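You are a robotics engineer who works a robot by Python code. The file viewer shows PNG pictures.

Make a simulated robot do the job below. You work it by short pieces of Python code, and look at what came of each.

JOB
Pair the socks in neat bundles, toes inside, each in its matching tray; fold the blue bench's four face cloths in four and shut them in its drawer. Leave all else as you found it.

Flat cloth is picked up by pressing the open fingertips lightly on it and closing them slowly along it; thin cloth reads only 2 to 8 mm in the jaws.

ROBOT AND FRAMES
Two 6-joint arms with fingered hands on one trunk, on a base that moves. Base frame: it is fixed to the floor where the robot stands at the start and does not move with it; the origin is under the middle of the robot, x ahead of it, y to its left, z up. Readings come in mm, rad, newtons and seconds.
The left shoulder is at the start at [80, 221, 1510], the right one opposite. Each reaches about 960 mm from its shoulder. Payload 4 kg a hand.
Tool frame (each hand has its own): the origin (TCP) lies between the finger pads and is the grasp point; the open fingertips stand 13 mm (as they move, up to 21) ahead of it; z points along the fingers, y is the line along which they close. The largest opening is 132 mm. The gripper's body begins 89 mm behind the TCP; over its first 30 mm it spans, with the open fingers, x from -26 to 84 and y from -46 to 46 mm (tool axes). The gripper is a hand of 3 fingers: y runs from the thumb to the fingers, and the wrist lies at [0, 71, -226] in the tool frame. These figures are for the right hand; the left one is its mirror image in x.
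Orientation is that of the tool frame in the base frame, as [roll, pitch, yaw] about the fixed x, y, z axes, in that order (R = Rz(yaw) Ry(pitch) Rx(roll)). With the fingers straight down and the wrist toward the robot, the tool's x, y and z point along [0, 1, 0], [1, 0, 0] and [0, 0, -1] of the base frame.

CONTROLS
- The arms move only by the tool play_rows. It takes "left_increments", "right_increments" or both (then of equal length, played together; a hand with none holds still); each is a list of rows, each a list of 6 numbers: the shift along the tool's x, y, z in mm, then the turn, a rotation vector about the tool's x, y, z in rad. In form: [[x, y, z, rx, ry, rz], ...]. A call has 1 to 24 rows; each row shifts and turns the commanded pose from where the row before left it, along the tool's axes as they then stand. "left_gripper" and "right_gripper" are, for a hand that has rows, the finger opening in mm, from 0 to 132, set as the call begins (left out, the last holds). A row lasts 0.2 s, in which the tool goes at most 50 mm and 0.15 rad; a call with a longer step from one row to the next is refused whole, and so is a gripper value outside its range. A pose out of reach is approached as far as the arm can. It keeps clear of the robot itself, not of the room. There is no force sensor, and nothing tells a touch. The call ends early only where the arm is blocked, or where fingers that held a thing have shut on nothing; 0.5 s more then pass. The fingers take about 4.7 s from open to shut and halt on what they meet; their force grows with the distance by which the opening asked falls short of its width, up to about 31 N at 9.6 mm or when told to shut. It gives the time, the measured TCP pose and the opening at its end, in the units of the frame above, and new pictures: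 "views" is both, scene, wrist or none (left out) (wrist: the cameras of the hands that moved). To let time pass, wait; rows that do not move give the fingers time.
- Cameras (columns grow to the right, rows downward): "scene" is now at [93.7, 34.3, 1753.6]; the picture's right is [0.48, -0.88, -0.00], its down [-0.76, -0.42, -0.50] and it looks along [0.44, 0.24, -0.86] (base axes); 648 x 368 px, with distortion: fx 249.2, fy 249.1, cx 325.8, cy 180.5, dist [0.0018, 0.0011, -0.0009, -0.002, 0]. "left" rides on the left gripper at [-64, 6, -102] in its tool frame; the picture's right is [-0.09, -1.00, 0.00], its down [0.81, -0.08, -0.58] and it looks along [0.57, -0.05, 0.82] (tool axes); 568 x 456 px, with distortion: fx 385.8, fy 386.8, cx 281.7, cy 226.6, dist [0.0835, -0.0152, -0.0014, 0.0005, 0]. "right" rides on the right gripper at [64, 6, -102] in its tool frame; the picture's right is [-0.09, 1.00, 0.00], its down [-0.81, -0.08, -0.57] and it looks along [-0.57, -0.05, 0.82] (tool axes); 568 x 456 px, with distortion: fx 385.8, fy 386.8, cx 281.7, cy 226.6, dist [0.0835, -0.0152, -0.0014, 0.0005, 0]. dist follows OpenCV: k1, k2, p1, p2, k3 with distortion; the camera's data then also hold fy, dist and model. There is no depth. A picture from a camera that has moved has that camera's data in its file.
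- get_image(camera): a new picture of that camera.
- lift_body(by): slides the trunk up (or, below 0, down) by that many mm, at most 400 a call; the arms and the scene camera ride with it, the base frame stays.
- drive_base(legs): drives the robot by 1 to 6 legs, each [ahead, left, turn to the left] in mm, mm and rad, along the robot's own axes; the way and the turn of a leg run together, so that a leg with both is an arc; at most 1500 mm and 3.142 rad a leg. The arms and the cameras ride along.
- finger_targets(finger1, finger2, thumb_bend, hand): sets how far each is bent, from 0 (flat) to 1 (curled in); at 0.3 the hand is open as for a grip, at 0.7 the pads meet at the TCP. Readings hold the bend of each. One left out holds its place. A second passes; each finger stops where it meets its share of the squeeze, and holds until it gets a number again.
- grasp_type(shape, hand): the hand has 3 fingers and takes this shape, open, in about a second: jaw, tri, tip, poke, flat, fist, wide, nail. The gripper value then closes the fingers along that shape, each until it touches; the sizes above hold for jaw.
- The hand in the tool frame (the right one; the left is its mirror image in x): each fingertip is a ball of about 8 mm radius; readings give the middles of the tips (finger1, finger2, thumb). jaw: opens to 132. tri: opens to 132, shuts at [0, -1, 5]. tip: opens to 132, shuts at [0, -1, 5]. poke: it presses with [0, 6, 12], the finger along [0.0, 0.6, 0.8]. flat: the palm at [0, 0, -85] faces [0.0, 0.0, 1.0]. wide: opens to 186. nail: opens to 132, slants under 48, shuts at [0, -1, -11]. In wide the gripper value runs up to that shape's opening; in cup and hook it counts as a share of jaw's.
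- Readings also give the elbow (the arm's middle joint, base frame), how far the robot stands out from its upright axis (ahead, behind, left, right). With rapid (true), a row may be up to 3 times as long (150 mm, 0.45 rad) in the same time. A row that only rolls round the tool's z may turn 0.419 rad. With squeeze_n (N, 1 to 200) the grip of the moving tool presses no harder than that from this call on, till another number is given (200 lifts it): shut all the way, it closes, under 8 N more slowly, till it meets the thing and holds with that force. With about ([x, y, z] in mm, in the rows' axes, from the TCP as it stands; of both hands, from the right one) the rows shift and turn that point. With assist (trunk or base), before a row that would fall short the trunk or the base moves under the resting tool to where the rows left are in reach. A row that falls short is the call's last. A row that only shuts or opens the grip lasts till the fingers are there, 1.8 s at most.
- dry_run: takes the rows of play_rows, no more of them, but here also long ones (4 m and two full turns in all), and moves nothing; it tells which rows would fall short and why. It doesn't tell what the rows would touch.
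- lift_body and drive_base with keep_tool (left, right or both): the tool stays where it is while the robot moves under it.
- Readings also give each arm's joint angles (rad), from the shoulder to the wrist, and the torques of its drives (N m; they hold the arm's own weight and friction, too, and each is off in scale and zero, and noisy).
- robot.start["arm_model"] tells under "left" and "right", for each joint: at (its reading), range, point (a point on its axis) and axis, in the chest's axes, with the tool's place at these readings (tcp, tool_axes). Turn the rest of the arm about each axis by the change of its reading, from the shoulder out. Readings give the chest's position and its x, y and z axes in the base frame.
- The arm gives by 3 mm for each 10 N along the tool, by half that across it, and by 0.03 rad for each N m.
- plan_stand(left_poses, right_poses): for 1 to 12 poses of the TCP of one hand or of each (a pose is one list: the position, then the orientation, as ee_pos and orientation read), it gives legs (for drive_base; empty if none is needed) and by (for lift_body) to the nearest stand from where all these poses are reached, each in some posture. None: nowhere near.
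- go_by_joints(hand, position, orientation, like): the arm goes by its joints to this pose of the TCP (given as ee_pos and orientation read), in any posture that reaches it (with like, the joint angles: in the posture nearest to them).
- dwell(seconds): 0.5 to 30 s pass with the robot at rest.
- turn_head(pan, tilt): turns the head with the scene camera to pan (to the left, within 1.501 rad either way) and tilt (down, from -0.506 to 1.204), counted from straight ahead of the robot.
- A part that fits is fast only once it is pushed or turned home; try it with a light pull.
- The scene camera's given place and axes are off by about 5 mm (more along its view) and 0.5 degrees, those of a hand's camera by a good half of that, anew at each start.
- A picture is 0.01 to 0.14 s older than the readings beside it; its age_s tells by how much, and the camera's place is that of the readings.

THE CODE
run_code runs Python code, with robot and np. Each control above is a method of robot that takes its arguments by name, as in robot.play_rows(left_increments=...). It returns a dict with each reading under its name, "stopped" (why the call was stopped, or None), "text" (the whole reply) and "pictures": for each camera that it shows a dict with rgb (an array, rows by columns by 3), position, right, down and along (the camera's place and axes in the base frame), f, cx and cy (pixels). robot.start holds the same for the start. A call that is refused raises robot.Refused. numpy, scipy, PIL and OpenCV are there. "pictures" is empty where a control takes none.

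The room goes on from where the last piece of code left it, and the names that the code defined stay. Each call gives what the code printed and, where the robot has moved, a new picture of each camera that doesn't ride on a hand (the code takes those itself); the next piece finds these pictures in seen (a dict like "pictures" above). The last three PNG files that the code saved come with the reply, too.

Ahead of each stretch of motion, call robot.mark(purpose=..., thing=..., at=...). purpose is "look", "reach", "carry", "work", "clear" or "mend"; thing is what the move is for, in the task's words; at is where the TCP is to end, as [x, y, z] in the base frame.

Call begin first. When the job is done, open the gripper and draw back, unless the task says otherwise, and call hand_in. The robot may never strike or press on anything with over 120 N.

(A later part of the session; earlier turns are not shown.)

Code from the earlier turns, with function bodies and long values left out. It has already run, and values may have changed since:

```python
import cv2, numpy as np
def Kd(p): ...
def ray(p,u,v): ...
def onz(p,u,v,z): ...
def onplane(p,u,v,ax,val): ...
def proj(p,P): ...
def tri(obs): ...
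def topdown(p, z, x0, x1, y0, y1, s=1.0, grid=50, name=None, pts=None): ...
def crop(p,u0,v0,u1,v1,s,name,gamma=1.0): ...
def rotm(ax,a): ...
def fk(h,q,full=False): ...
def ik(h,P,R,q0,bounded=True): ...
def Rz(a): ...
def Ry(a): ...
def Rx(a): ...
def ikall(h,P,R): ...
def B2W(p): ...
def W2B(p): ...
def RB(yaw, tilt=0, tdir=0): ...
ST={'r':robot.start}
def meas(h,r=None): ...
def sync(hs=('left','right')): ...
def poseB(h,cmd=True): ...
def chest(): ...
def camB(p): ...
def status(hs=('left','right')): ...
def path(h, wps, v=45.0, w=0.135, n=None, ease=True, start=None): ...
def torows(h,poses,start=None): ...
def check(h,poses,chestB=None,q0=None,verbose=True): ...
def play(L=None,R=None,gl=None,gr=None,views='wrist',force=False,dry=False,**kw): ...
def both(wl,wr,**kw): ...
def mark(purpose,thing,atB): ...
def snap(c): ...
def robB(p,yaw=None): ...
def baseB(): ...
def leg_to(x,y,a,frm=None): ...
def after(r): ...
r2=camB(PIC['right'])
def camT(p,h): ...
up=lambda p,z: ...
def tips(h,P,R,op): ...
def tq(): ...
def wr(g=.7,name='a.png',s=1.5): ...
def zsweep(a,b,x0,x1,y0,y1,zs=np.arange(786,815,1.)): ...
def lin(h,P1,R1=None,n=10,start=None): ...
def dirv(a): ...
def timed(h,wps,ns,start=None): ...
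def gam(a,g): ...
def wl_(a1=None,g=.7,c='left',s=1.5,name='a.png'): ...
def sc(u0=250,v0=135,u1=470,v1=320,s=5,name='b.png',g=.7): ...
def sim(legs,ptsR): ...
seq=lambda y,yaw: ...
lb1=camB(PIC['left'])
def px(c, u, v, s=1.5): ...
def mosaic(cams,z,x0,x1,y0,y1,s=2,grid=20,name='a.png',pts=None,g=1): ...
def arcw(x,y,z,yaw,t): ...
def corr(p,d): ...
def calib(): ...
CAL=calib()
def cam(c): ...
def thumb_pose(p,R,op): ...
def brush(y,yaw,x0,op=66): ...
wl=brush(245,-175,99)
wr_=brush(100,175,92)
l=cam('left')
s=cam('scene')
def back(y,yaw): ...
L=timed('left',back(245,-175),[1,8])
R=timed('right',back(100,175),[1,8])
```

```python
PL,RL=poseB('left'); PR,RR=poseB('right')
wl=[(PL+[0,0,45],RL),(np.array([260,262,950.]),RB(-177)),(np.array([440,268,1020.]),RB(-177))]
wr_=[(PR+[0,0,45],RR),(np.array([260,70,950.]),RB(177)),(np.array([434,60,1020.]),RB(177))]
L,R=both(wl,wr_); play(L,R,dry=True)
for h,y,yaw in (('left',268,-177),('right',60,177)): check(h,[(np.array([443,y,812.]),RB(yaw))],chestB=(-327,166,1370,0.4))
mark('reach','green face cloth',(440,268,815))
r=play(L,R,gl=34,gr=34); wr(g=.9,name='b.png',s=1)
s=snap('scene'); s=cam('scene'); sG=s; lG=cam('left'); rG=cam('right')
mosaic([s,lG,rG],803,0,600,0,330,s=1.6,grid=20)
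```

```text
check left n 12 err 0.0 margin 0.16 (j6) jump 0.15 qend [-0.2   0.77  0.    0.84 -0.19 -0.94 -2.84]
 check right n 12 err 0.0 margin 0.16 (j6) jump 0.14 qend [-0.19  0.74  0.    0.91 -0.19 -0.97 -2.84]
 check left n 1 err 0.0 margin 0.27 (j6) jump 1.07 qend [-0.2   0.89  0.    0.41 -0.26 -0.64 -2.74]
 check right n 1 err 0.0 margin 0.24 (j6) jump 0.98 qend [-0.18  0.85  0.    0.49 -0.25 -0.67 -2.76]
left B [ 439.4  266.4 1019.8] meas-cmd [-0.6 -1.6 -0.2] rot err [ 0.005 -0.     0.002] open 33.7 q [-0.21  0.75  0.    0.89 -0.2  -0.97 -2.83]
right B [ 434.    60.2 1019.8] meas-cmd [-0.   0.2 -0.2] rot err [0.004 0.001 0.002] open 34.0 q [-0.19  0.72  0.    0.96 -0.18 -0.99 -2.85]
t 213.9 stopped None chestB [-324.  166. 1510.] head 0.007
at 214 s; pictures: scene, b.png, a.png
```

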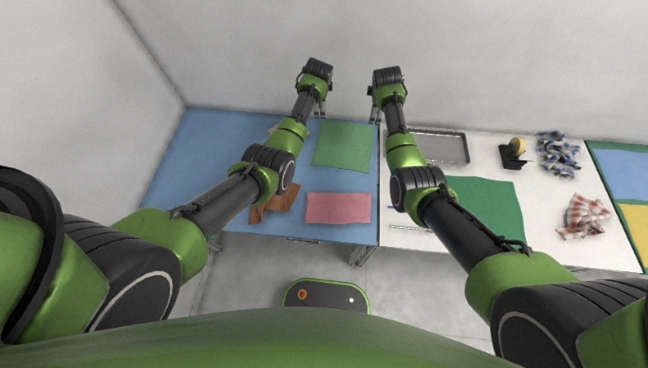

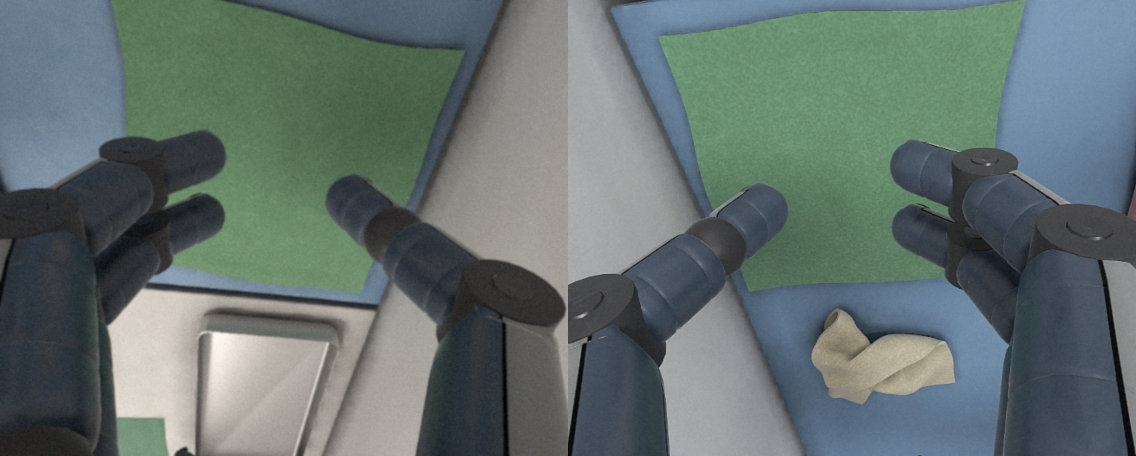

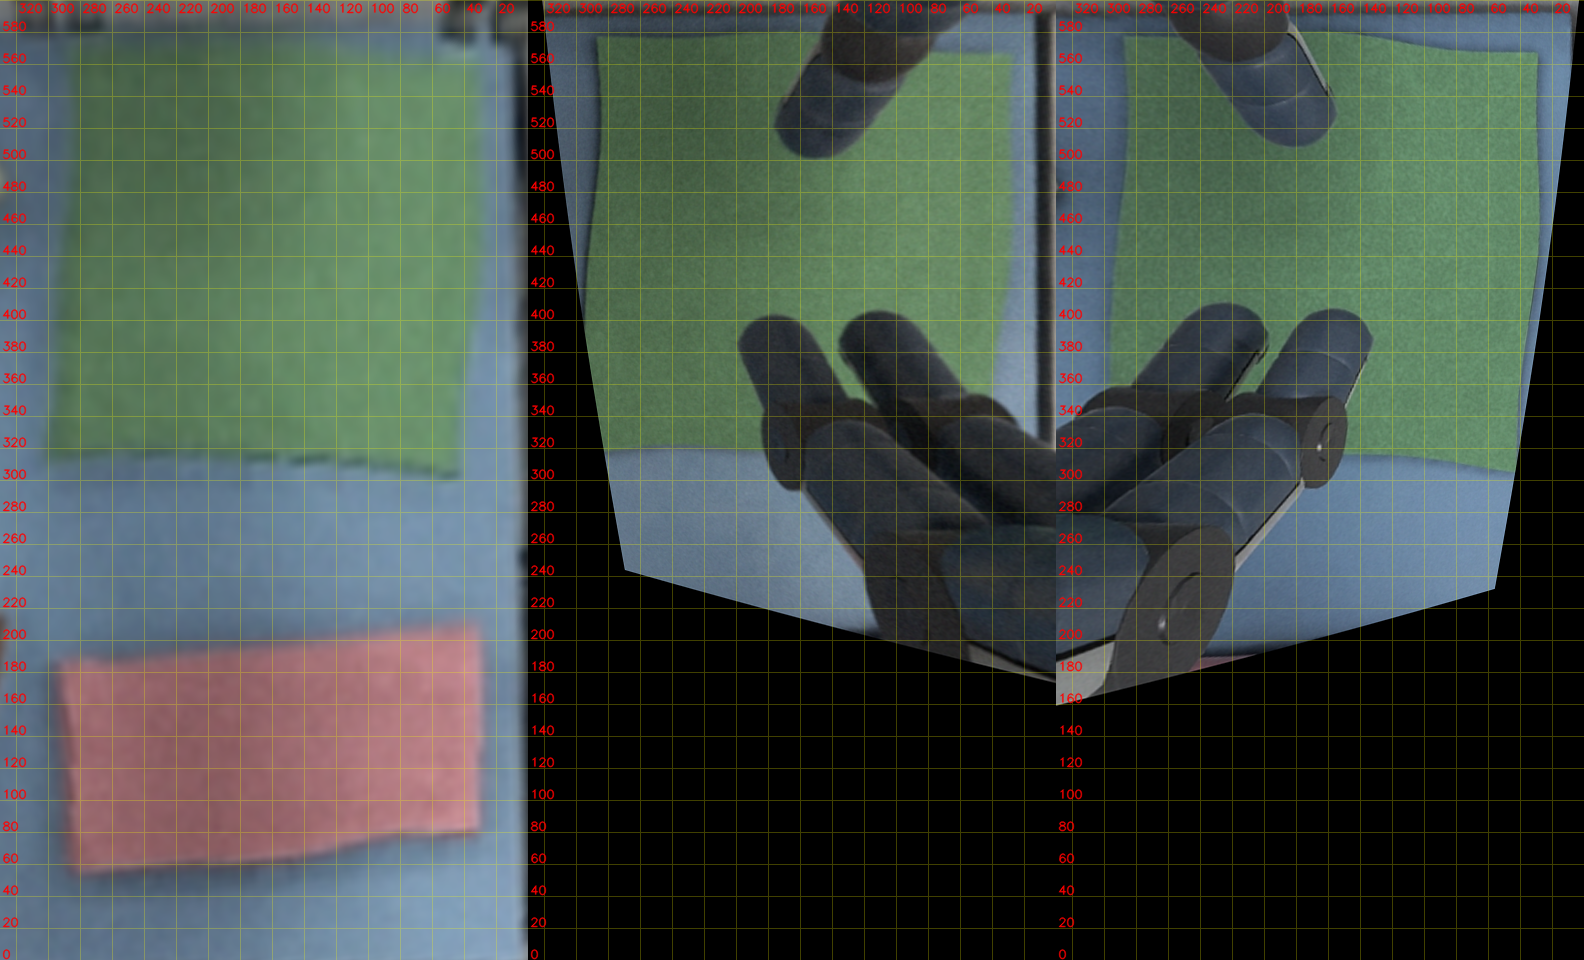

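```python
after(robot.lift_body(by=-150))
GL=np.array([448,268,813.]); GR=np.array([437,57,813.]); YL=-178; YR=-180
YR=179
L=timed('left',[(up(GL,828),RB(YL)),(GL,RB(YL))],[3,3]); R=timed('right',[(up(GR,828),RB(YR)),(GR,RB(YR))],[3,3])
play(L,R,dry=True)
r=play(L,R,gl=42,gr=42); wr(g=.9,name='b.png',s=1.2)
mark('work','green face cloth',GL)
r=play(lin('left',GL,n=10),lin('right',GR,n=10),gl=0,gr=0); tq(); wr(g=.9)
```

```text
base [-327.503  167.941    0.007]
left B [439.4 266.2 870.7] meas-cmd [0. 0. 0.] rot err [0. 0. 0.] open 33.7 q [-0.21  0.75  0.    0.89 -0.2  -0.97 -2.83]
right B [433.4  59.8 870.6] meas-cmd [0. 0. 0.] rot err [0. 0. 0.] open 34.0 q [-0.18  0.72  0.    0.96 -0.18 -1.   -2.85]
t 216.4 stopped None chestB [-325.  166. 1359.] head 0.007
 check left n 6 err 0.0 margin 0.18 (j6) jump 0.12 qend [-0.19  0.87  0.    0.5  -0.23 -0.69 -2.79]
 check right n 6 err 0.0 margin 0.13 (j6) jump 0.09 qend [-0.18  0.77  0.    0.69 -0.19 -0.78 -2.85]
left B [449.1 267.7 816.8] meas-cmd [ 1.1 -0.3  3.8] rot err [-0.005  0.    -0.008] open 42.5 q [-0.19  0.86  0.    0.53 -0.21 -0.71 -2.82]
right B [437.6  57.2 816.6] meas-cmd [0.6 0.2 3.6] rot err [-0.005 -0.005 -0.005] open 42.2 q [-0.18  0.76  0.    0.71 -0.2  -0.79 -2.85]
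t 218.0 stopped None chestB [-327.  166. 1360.] head 0.007
left B [449.9 267.2 816.2] meas-cmd [ 1.9 -0.8  3.2] rot err [-0.007  0.    -0.009] open 3.7 q [-0.19  0.86  0.    0.52 -0.21 -0.7  -2.81]
right B [438.3  57.8 816.1] meas-cmd [1.3 0.8 3.1] rot err [-0.004 -0.009 -0.005] open 1.4 q [-0.18  0.76  0.    0.71 -0.2  -0.78 -2.85]
t 222.5 stopped None chestB [-327.  166. 1359.] head 0.007
tq [1.28, 19.72, -1.19, 3.88, -0.16, 0.12, -0.13] [1.21, 17.31, 0.02, 5.56, -0.45, 0.0, 0.16]
tips [[-12.6, 8.1, 4.1], [11.8, 8.4, 4.5], [-0.3, -9.9, 2.6]] [[11.6, 6.5, 3.9], [-12.5, 6.1, 4.1], [-0.4, -10.1, 3.5]]
at 223 s; pictures: scene, b.png, a.png
```

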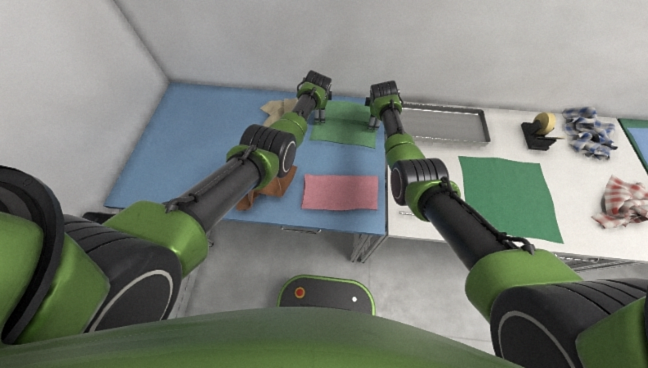

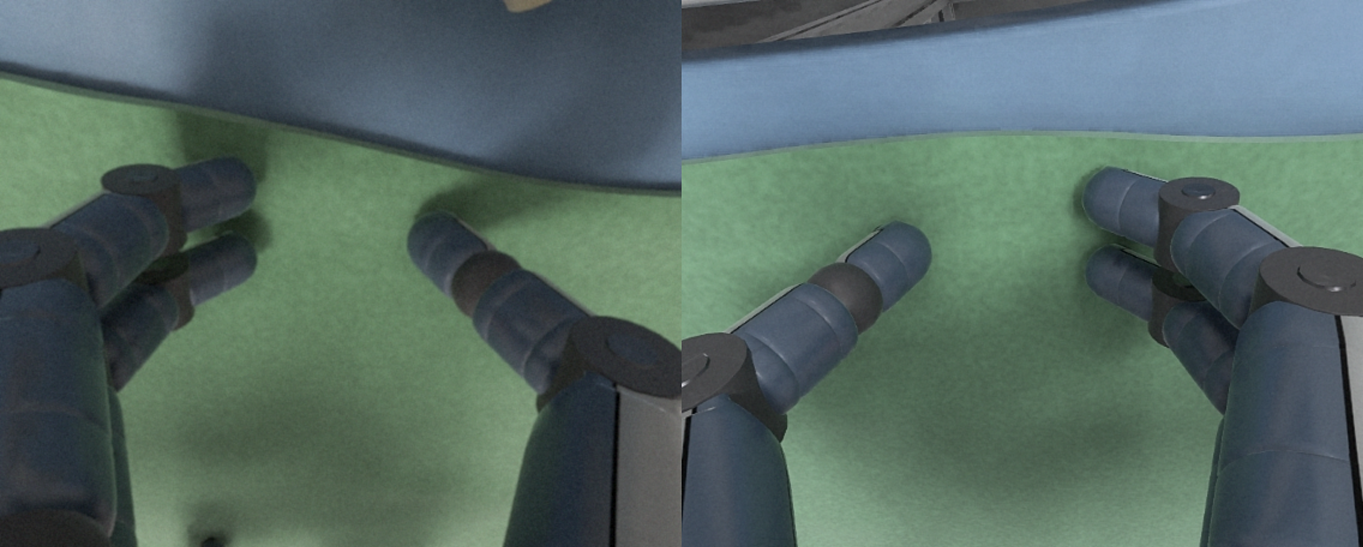

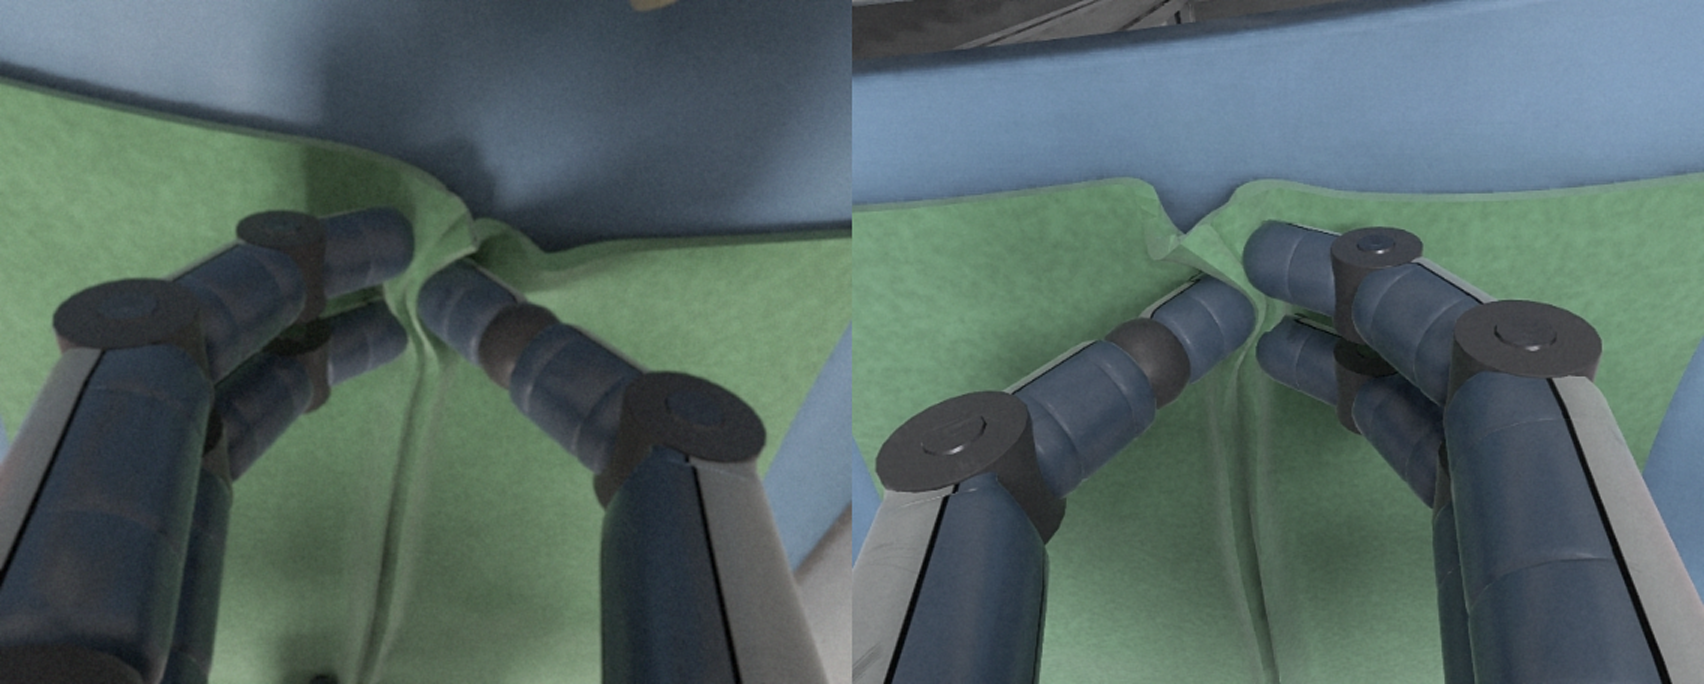

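```python
wl=[arcw(444,268,860,YL,0),arcw(430,268,925,YL,3),arcw(412,268,958,-177,6)]
wr_=[arcw(436,57,860,YR,0),arcw(427,57,925,YR,3),arcw(412,57,958,177,6)]
L=timed('left',wl,[3,3,3]); R=timed('right',wr_,[3,3,3]); play(L,R,dry=True)
r=play(L,R); wr(g=.9); sc(260,60,440,220,5,g=.9);
```

```text
check left n 9 err 0.0 margin 0.12 (j6) jump 0.13 qend [-0.22  0.63  0.    1.34 -0.2  -1.19 -2.88]
 check right n 9 err 0.0 margin 0.08 (j6) jump 0.10 qend [-0.2   0.62  0.    1.35 -0.19 -1.19 -2.89]
left B [411.4 268.2 957.5] meas-cmd [-0.6  0.2 -0.5] rot err [ 0.     0.    -0.003] open 3.4 q [-0.22  0.62  0.    1.36 -0.2  -1.2  -2.88]
right B [411.2  58.1 957.7] meas-cmd [-0.8  1.1 -0.3] rot err [-0.     0.    -0.003] open 1.4 q [-0.2   0.61  0.    1.38 -0.2  -1.2  -2.88]
t 224.9 stopped None chestB [-325.  166. 1359.] head 0.007
at 227 s; pictures: scene, a.png, b.png
```

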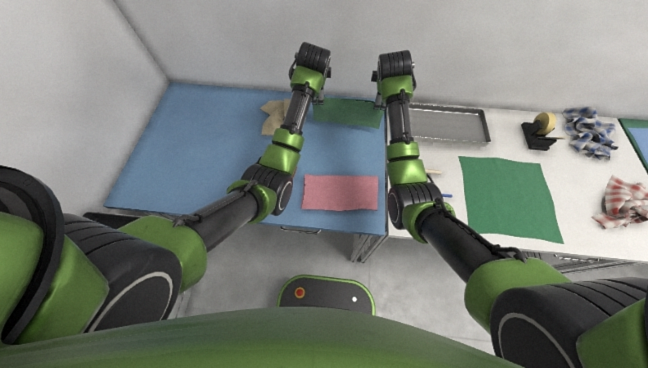

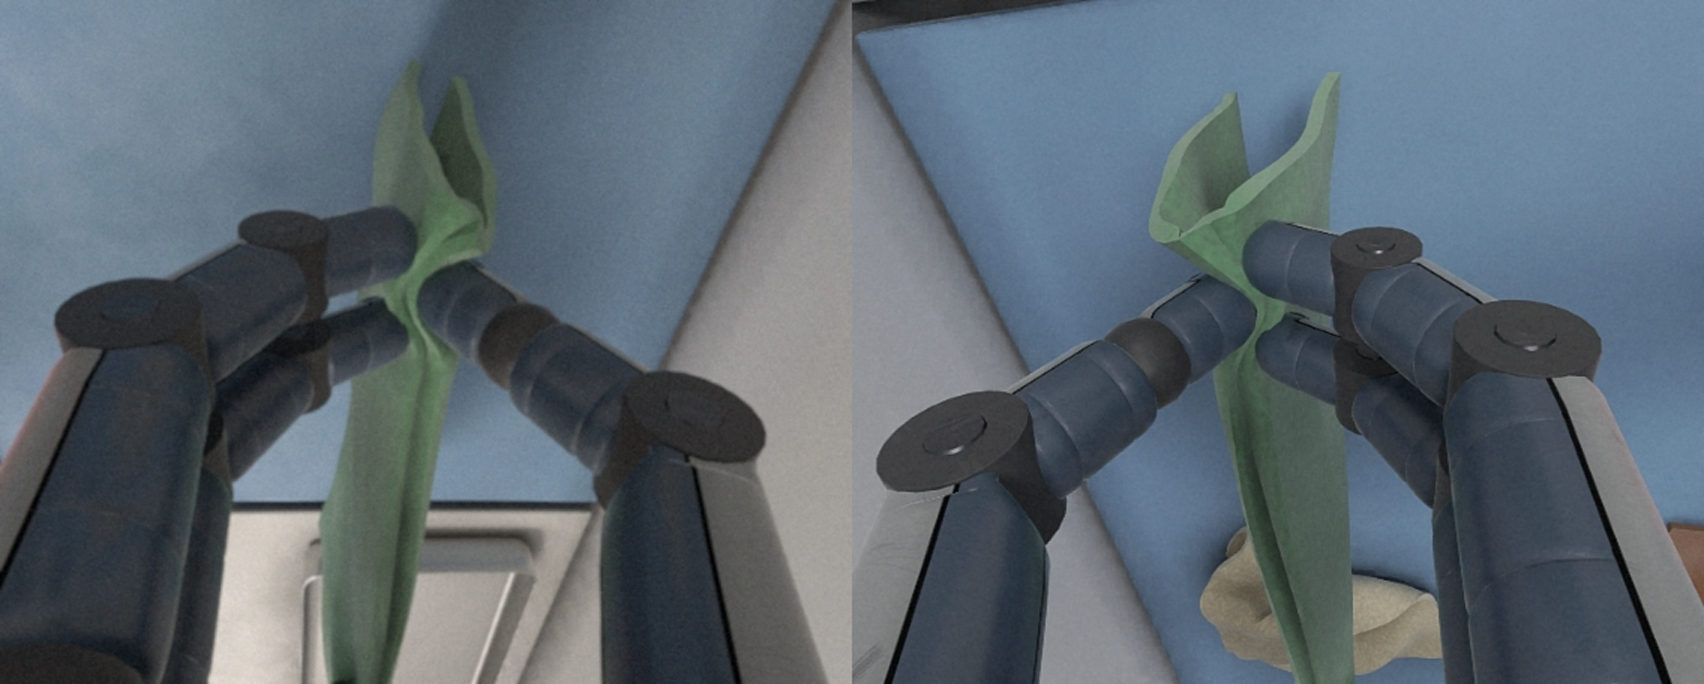

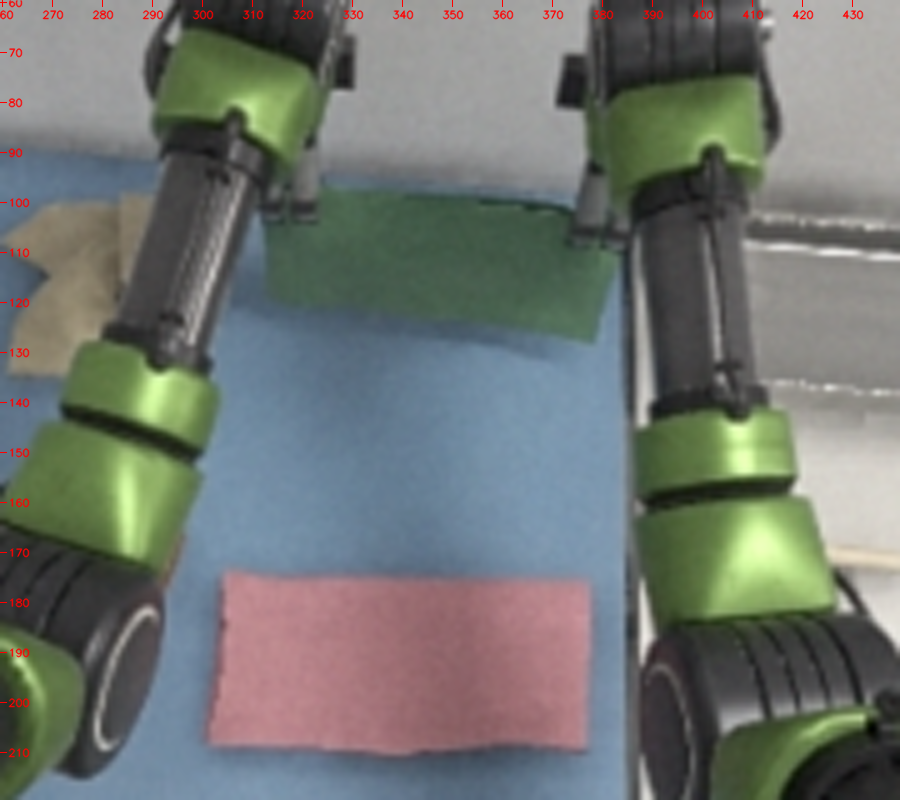

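```python
def sweep(y,yaw): return [arcw(388,y,932,yaw,10),arcw(315,y,872,yaw,20),arcw(268,y,842,yaw,27),arcw(252,y,831,yaw,30)]
L=timed('left',sweep(268,-177),[2,3,2,2]); R=timed('right',sweep(57,177),[2,3,2,2]); play(L,R,dry=True)
r=play(L,R); wr(g=.9)
```

```text
check left n 9 err 0.0 margin 0.14 (j6) jump 0.12 qend [-0.36 -0.09  0.    1.79 -0.67 -0.62 -2.4 ]
 check right n 9 err 0.0 margin 0.13 (j6) jump 0.12 qend [-0.34 -0.1   0.    1.81 -0.65 -0.61 -2.42]
left B [251.7 268.6 831.8] meas-cmd [-0.3  0.6  0.8] rot err [-0.001  0.002 -0.009] open 3.7 q [-0.36 -0.09  0.    1.8  -0.65 -0.62 -2.42]
right B [252.2  58.  831.9] meas-cmd [0.2 1.  0.9] rot err [-0.008 -0.002 -0.002] open 1.7 q [-0.34 -0.1   0.    1.81 -0.66 -0.62 -2.42]
t 229.3 stopped None chestB [-328.  166. 1359.] head 0.007
at 229 s; pictures: scene, a.png
```

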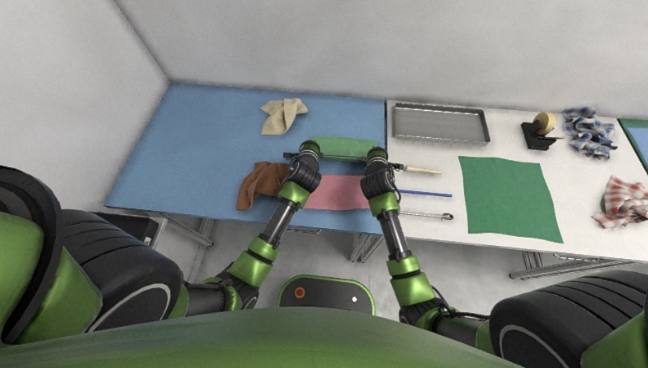

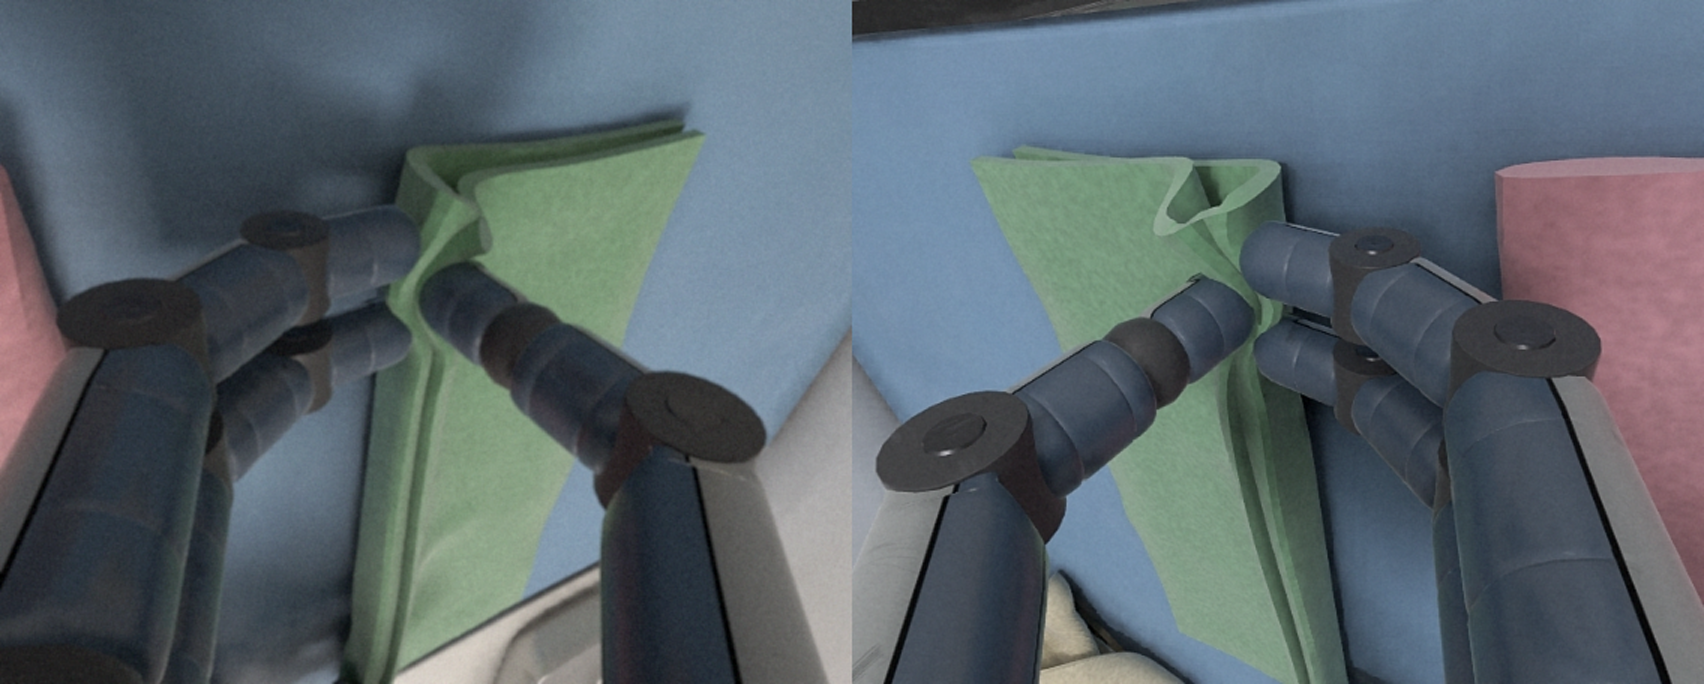

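```python
mark('clear','green face cloth',(225,275,910))
L=timed('left',[arcw(252,268,832,-177,30),arcw(244,268,842,-177,28),arcw(228,275,905,-175,10)],[3,2,3])
R=timed('right',[arcw(252,57,832,177,30),arcw(244,57,842,177,28),arcw(228,62,905,175,10)],[3,2,3])
r=play(L,R,gl=26,gr=26); wr(g=.9); sc(200,80,420,240,5,g=.9);
```

```text
left B [227.4 276.7 905.2] meas-cmd [-0.6  1.7  0.2] rot err [-0.004  0.001 -0.005] open 26.9 q [-0.31  0.07  0.    1.99 -0.3  -1.24 -2.77]
right B [227.   63.  904.3] meas-cmd [-1.   1.  -0.7] rot err [-0.006 -0.    -0.003] open 26.5 q [-0.33  0.07  0.    1.98 -0.33 -1.24 -2.75]
t 232.1 stopped None chestB [-327.  166. 1359.] head 0.007
at 232 s; pictures: scene, a.png, b.png
```

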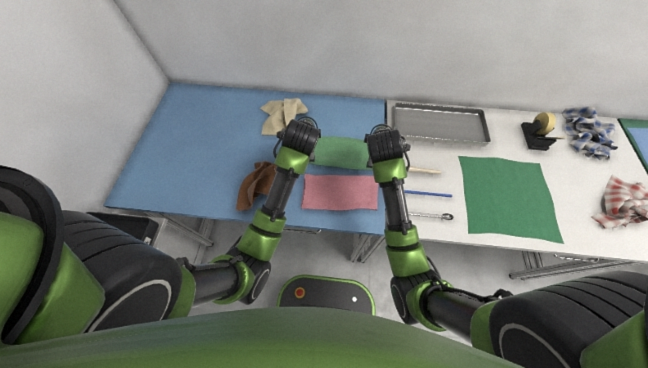

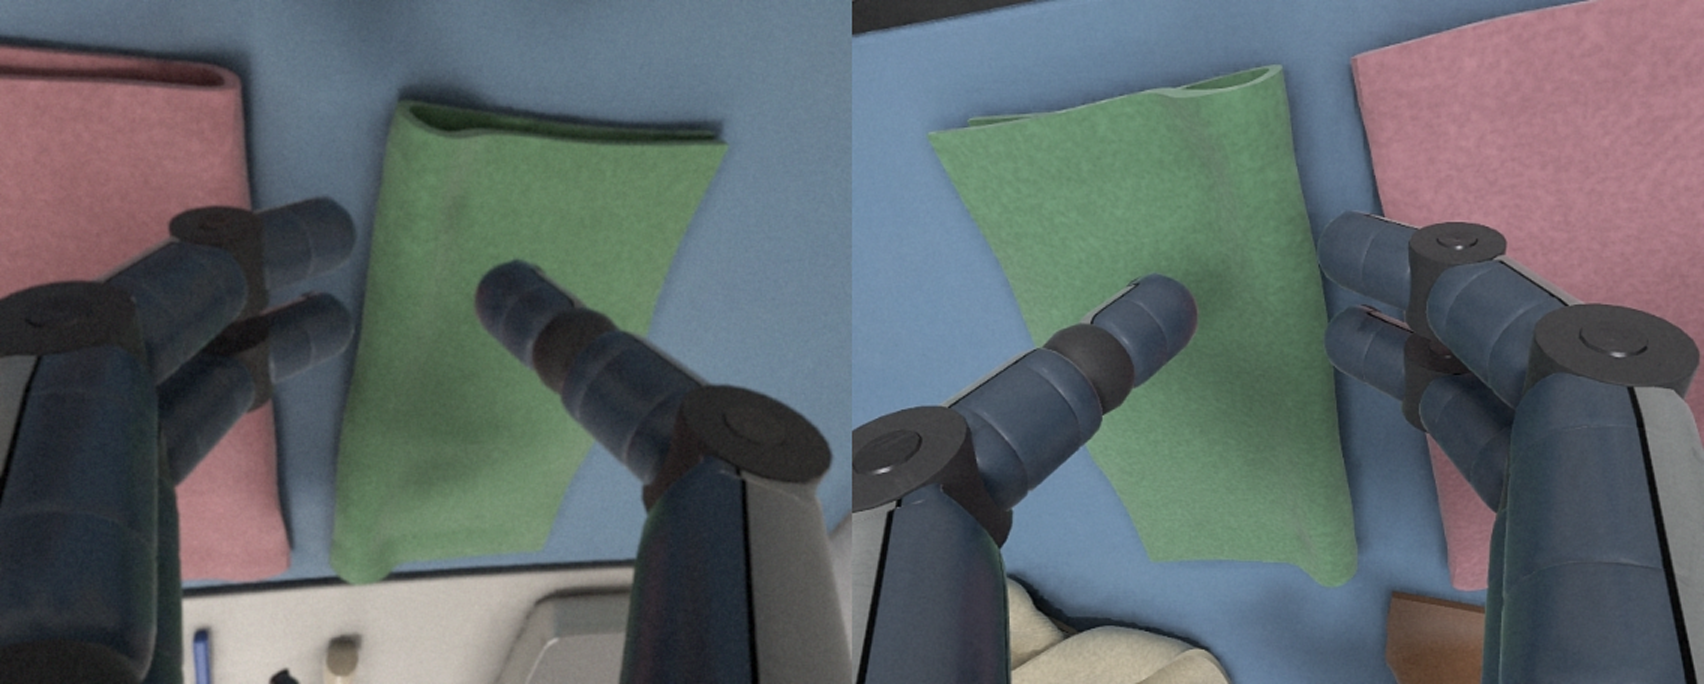

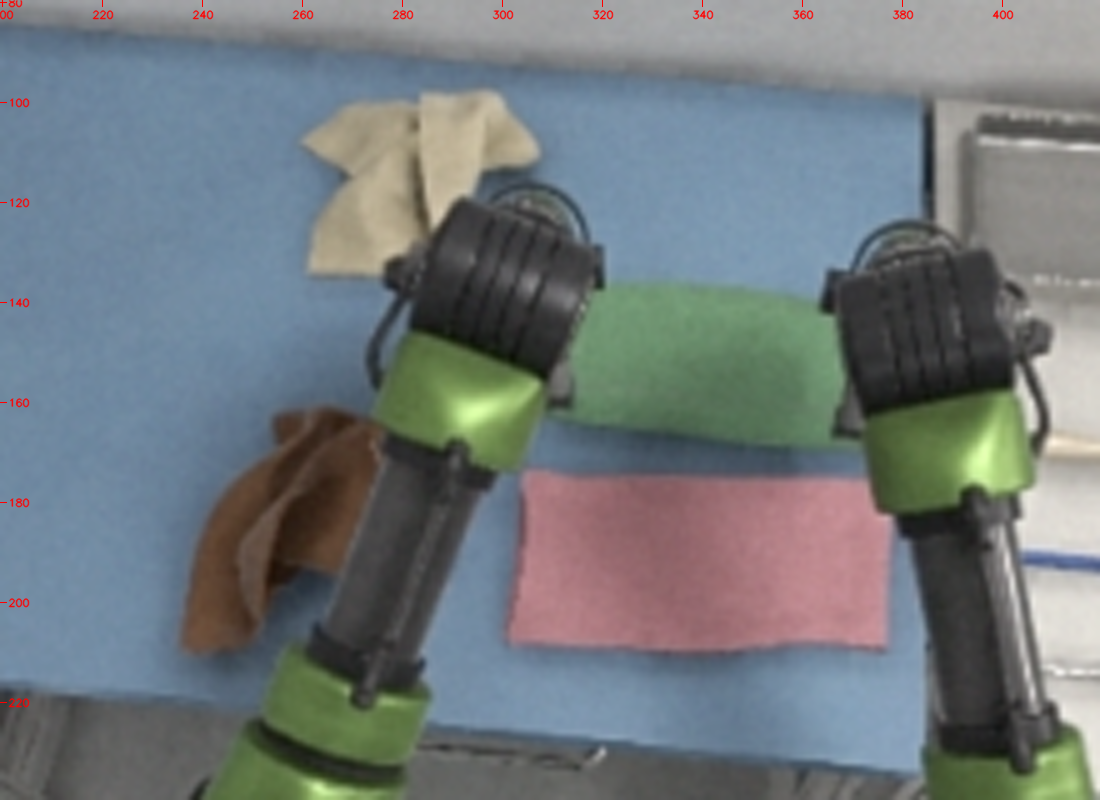

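```python
lb1c=corr(lb1,CAL['l']); r2c=corr(r2,CAL['r'])
crop(lb1c,190,0,568,320,4,'a.png',gamma=.7)
crop(rG,230,290,400,420,8,'b.png',gamma=.9)
print('B',tri([(lb1c,309,299),(r2c,238,193)]),'A',tri([(lb1c,209,273),(r2c,345.5,58.3)]),'C',onz(lb1c,552,22,802),'D?',onz(lb1c,408,288,802),onz(r2c,101,119,802))
```

```text
B (array([173.636, 396.378, 865.942]), [array([0.8, 0.2]), array([ 0.8, -0.2])]) A (array([216.676, 325.581, 802.352]), [array([ 0.6, -0. ]), array([ 0.7, -0.1])]) C [ 25.243 504.335 802.   ] D? [217.155 486.86  802.   ] [207.218 485.395 802.   ]
at 232 s; pictures: a.png, b.png
```

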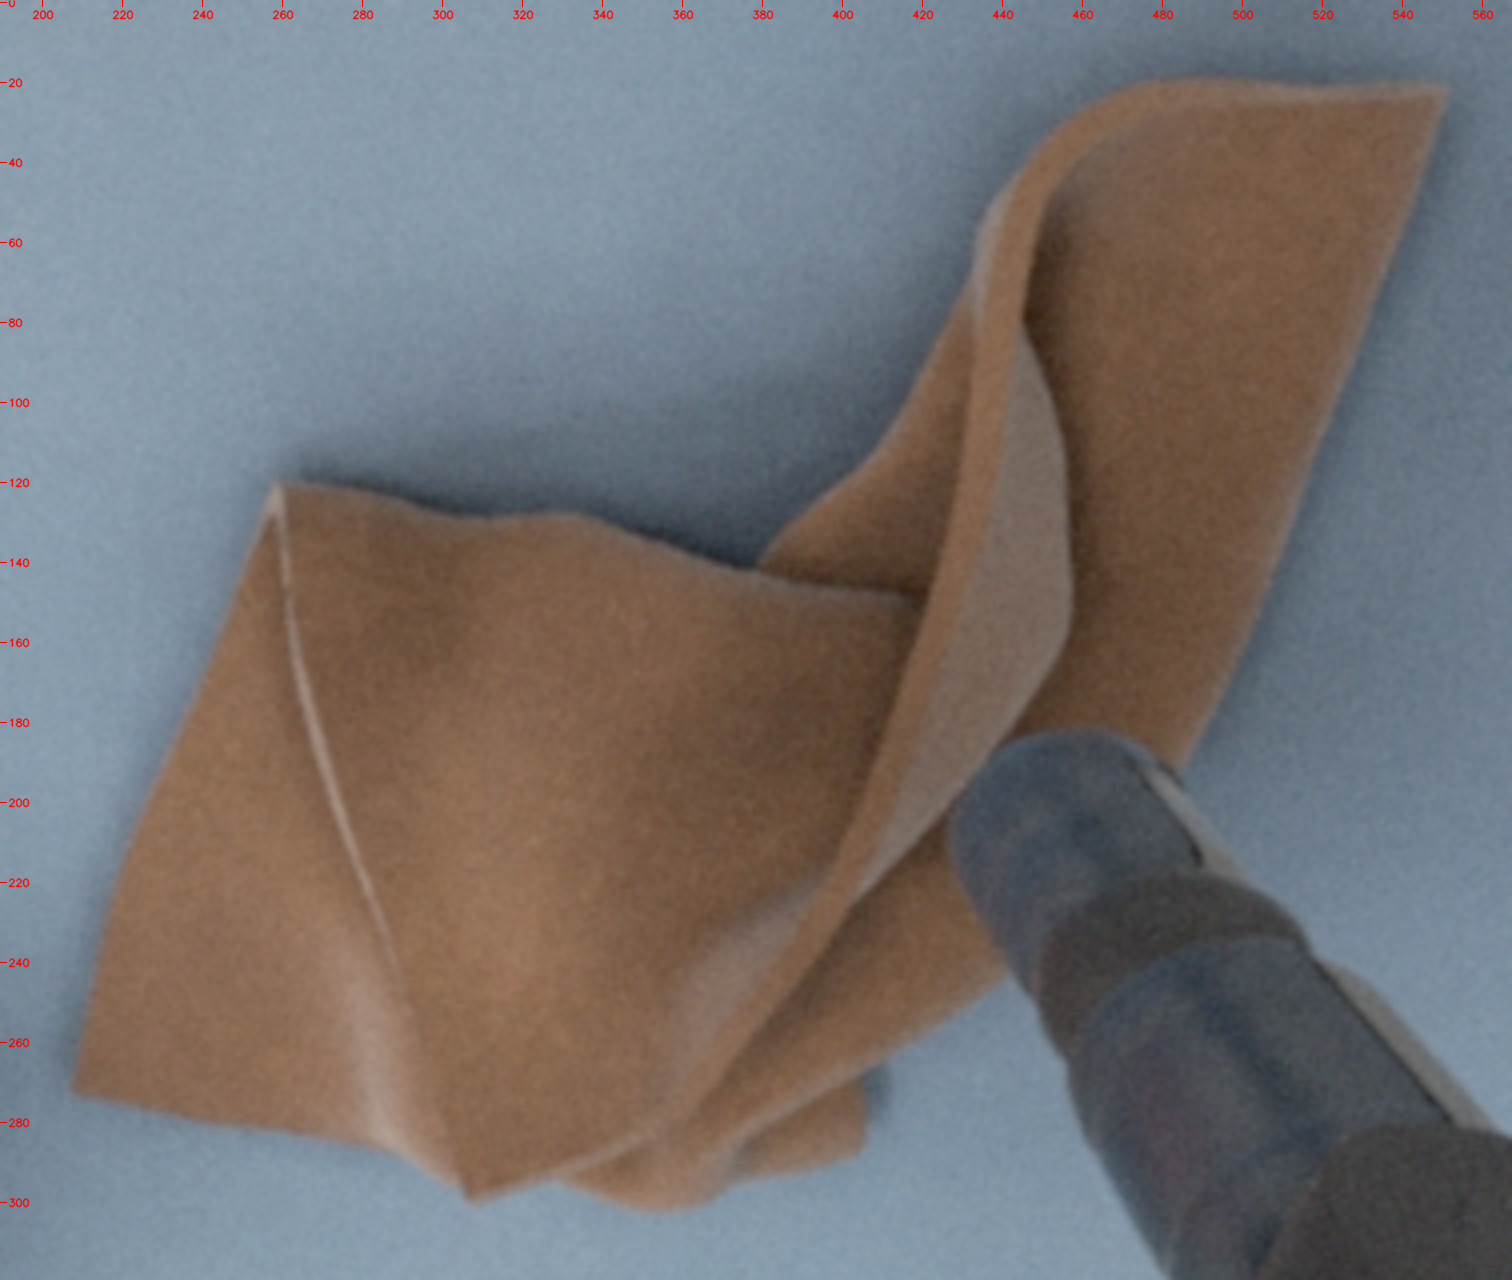

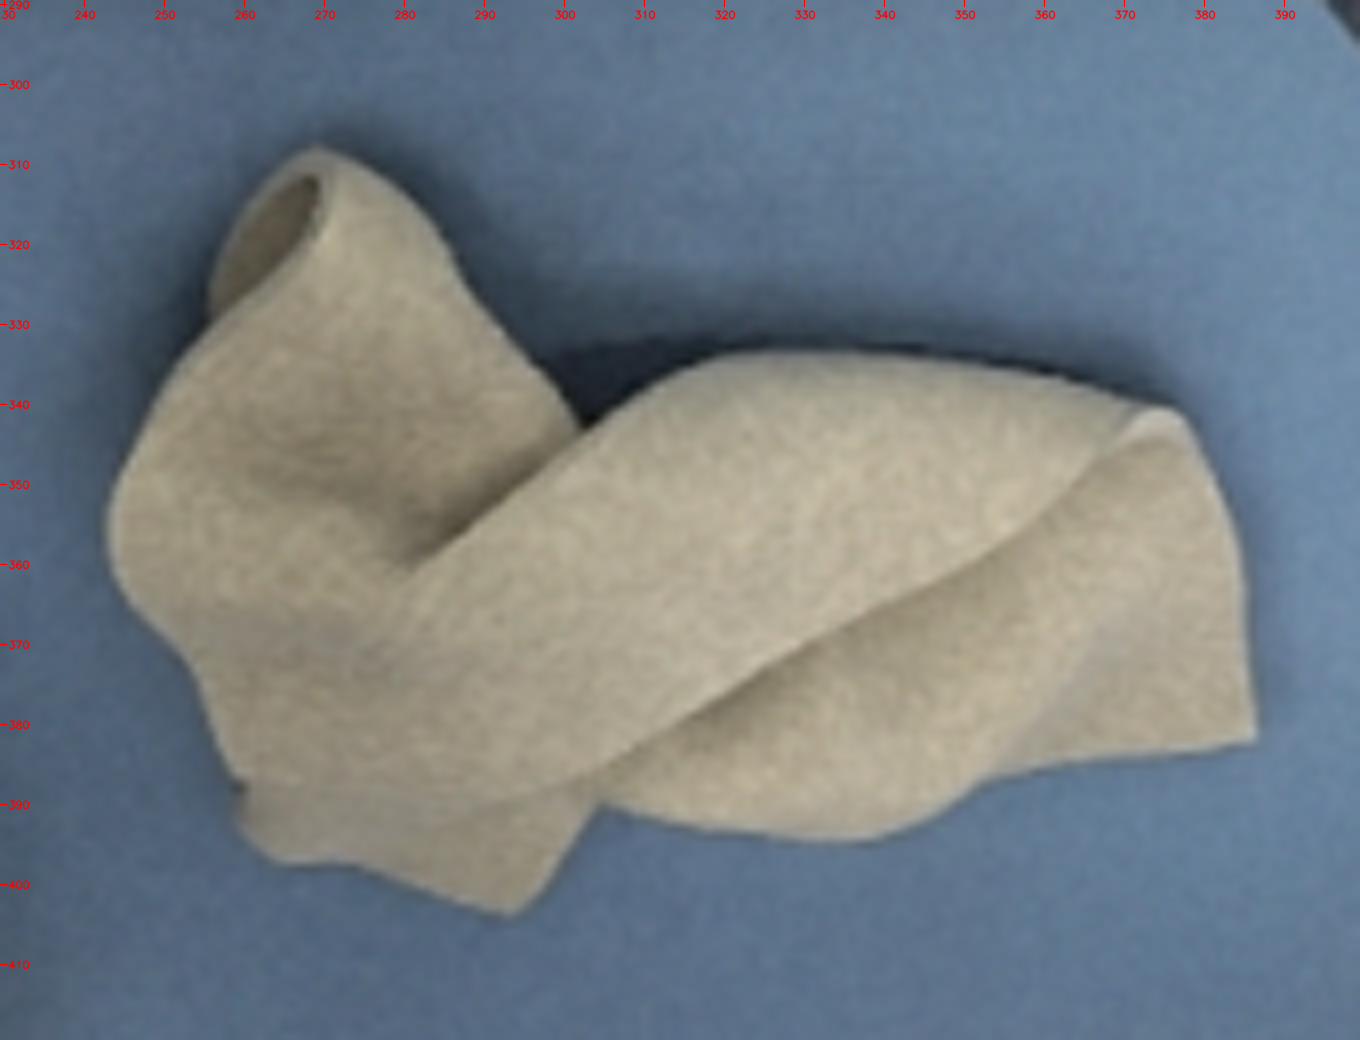

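```python
mark('reach','brown face cloth',(228,556,905))
after(robot.drive_base(legs=[leg_to(-330,450,0)]))
snap('left');snap('right'); wr(g=.8); s=cam('scene'); crop(s,240,70,440,240,5,'b.png',gamma=.9)
lB=cam('left'); rB=cam('right')
```

```text
base [-329.982  447.213   -0.001]
left B [227.  552.8 905.5] meas-cmd [0. 0. 0.] rot err [0. 0. 0.] open 26.9 q [-0.31  0.08  0.    1.99 -0.3  -1.24 -2.77]
right B [225.3 339.2 904.2] meas-cmd [0. 0. 0.] rot err [0. 0. 0.] open 26.5 q [-0.33  0.08  0.    1.98 -0.33 -1.24 -2.75]
t 234.2 stopped None chestB [-328.  445. 1359.] head -0.001
at 234 s; pictures: scene, a.png, b.png
```

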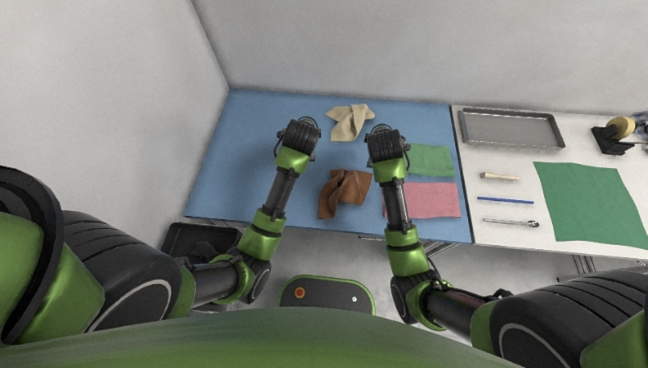

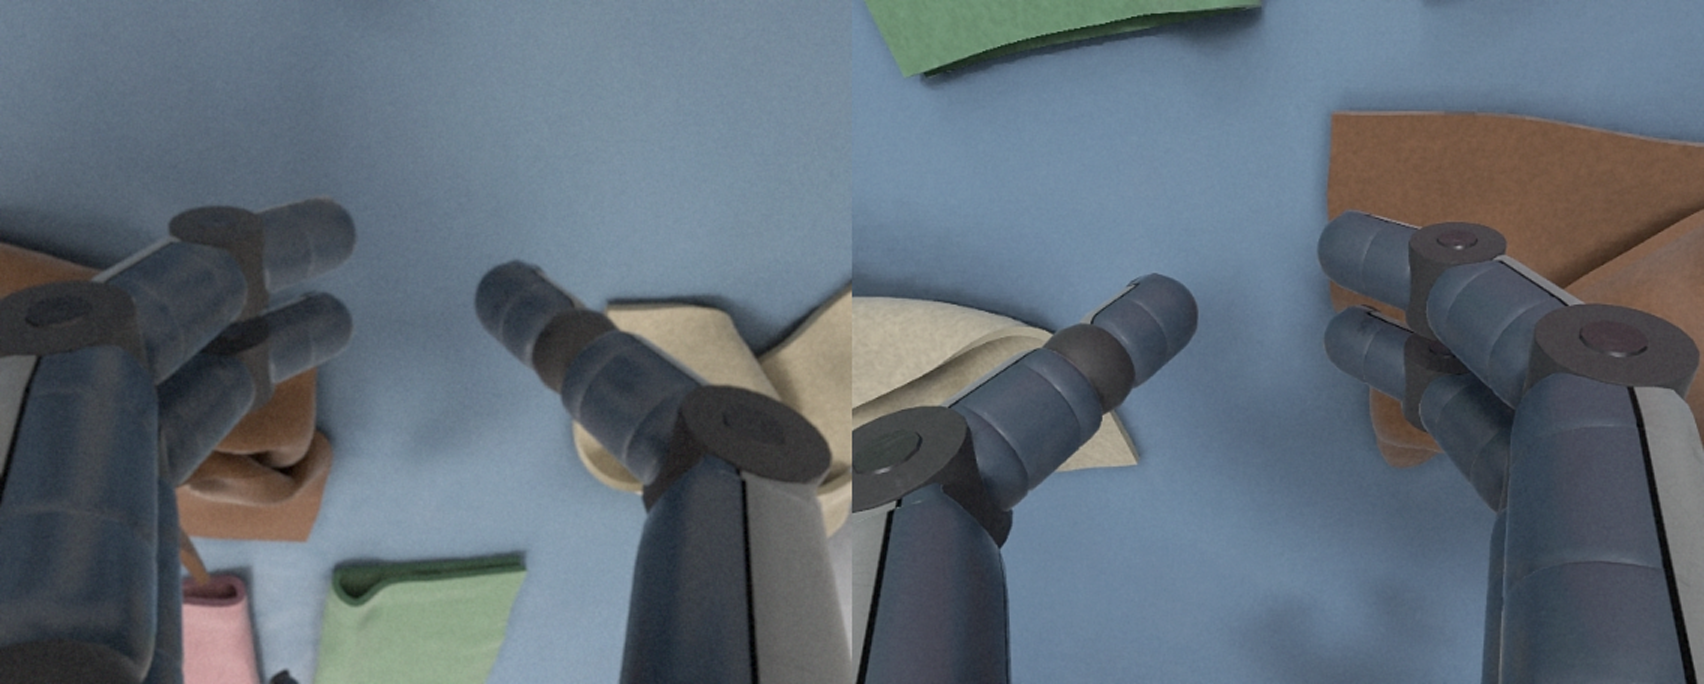

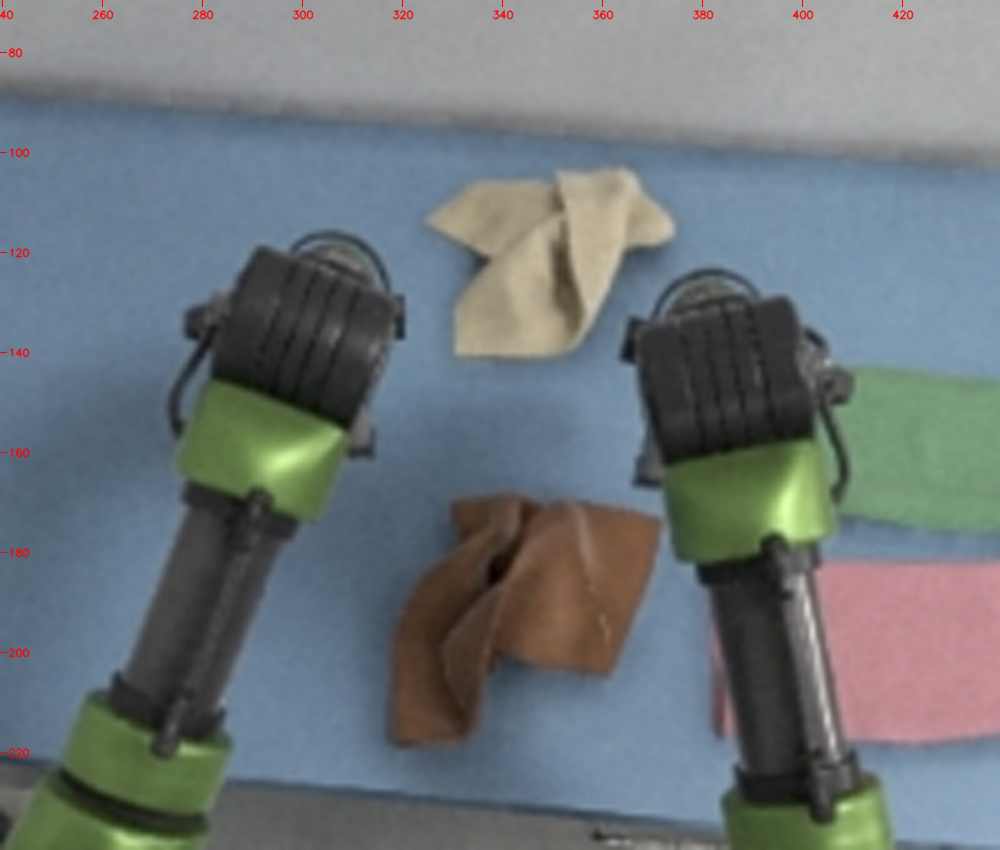

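```python
print('A now',onz(rB,*px('right',1333,116),802))
wl=[(np.array([120,520,900.]),RB(-175)),(np.array([57,495,880.]),RB(-172))]
wr_=[(np.array([185,372,918.]),RB(176)),(np.array([158,394,915.]),RB(178))]
L,R=both(wl,wr_,v=30); play(L,R,dry=True)
print(robot.dry_run(left_increments=torows('left',L),right_increments=torows('right',R))['text'][:200])
mark('reach','corners of the brown face cloth',(57,488,815))
r=play(L,R,gl=34,gr=40); wr(g=.75)
lB2=cam('left'); rB2=cam('right')
```

```text
A now [217.868 327.122 802.   ]
 check left n 8 err 0.0 margin 0.24 (j6) jump 0.08 qend [-0.65 -0.16  0.    2.21 -0.47 -1.52 -2.46]
 check right n 8 err 0.0 margin 0.25 (j6) jump 0.07 qend [-0.47  0.09  0.    2.05 -0.32 -1.51 -2.72]
every row is in reach
left fingertips at the last pose, as now bent (base frame): [[730.0, 570.0, 875.0], [730.0, 546.0, 875.0], [774.0, 557.0, 876.0]]
right fingertips at the last pose, as now bent (
left B [ 57.1 497.  880.5] meas-cmd [0.1 2.  0.5] rot err [-0.001 -0.004  0.   ] open 33.7 q [-0.66 -0.16  0.    2.21 -0.48 -1.52 -2.45]
right B [157.8 396.5 915.3] meas-cmd [-0.2  2.5  0.3] rot err [-0.004 -0.001  0.001] open 39.1 q [-0.48  0.08  0.    2.06 -0.32 -1.51 -2.72]
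t 237.0 stopped None chestB [-329.  449. 1359.] head -0.001
at 237 s; pictures: scene, a.png
```

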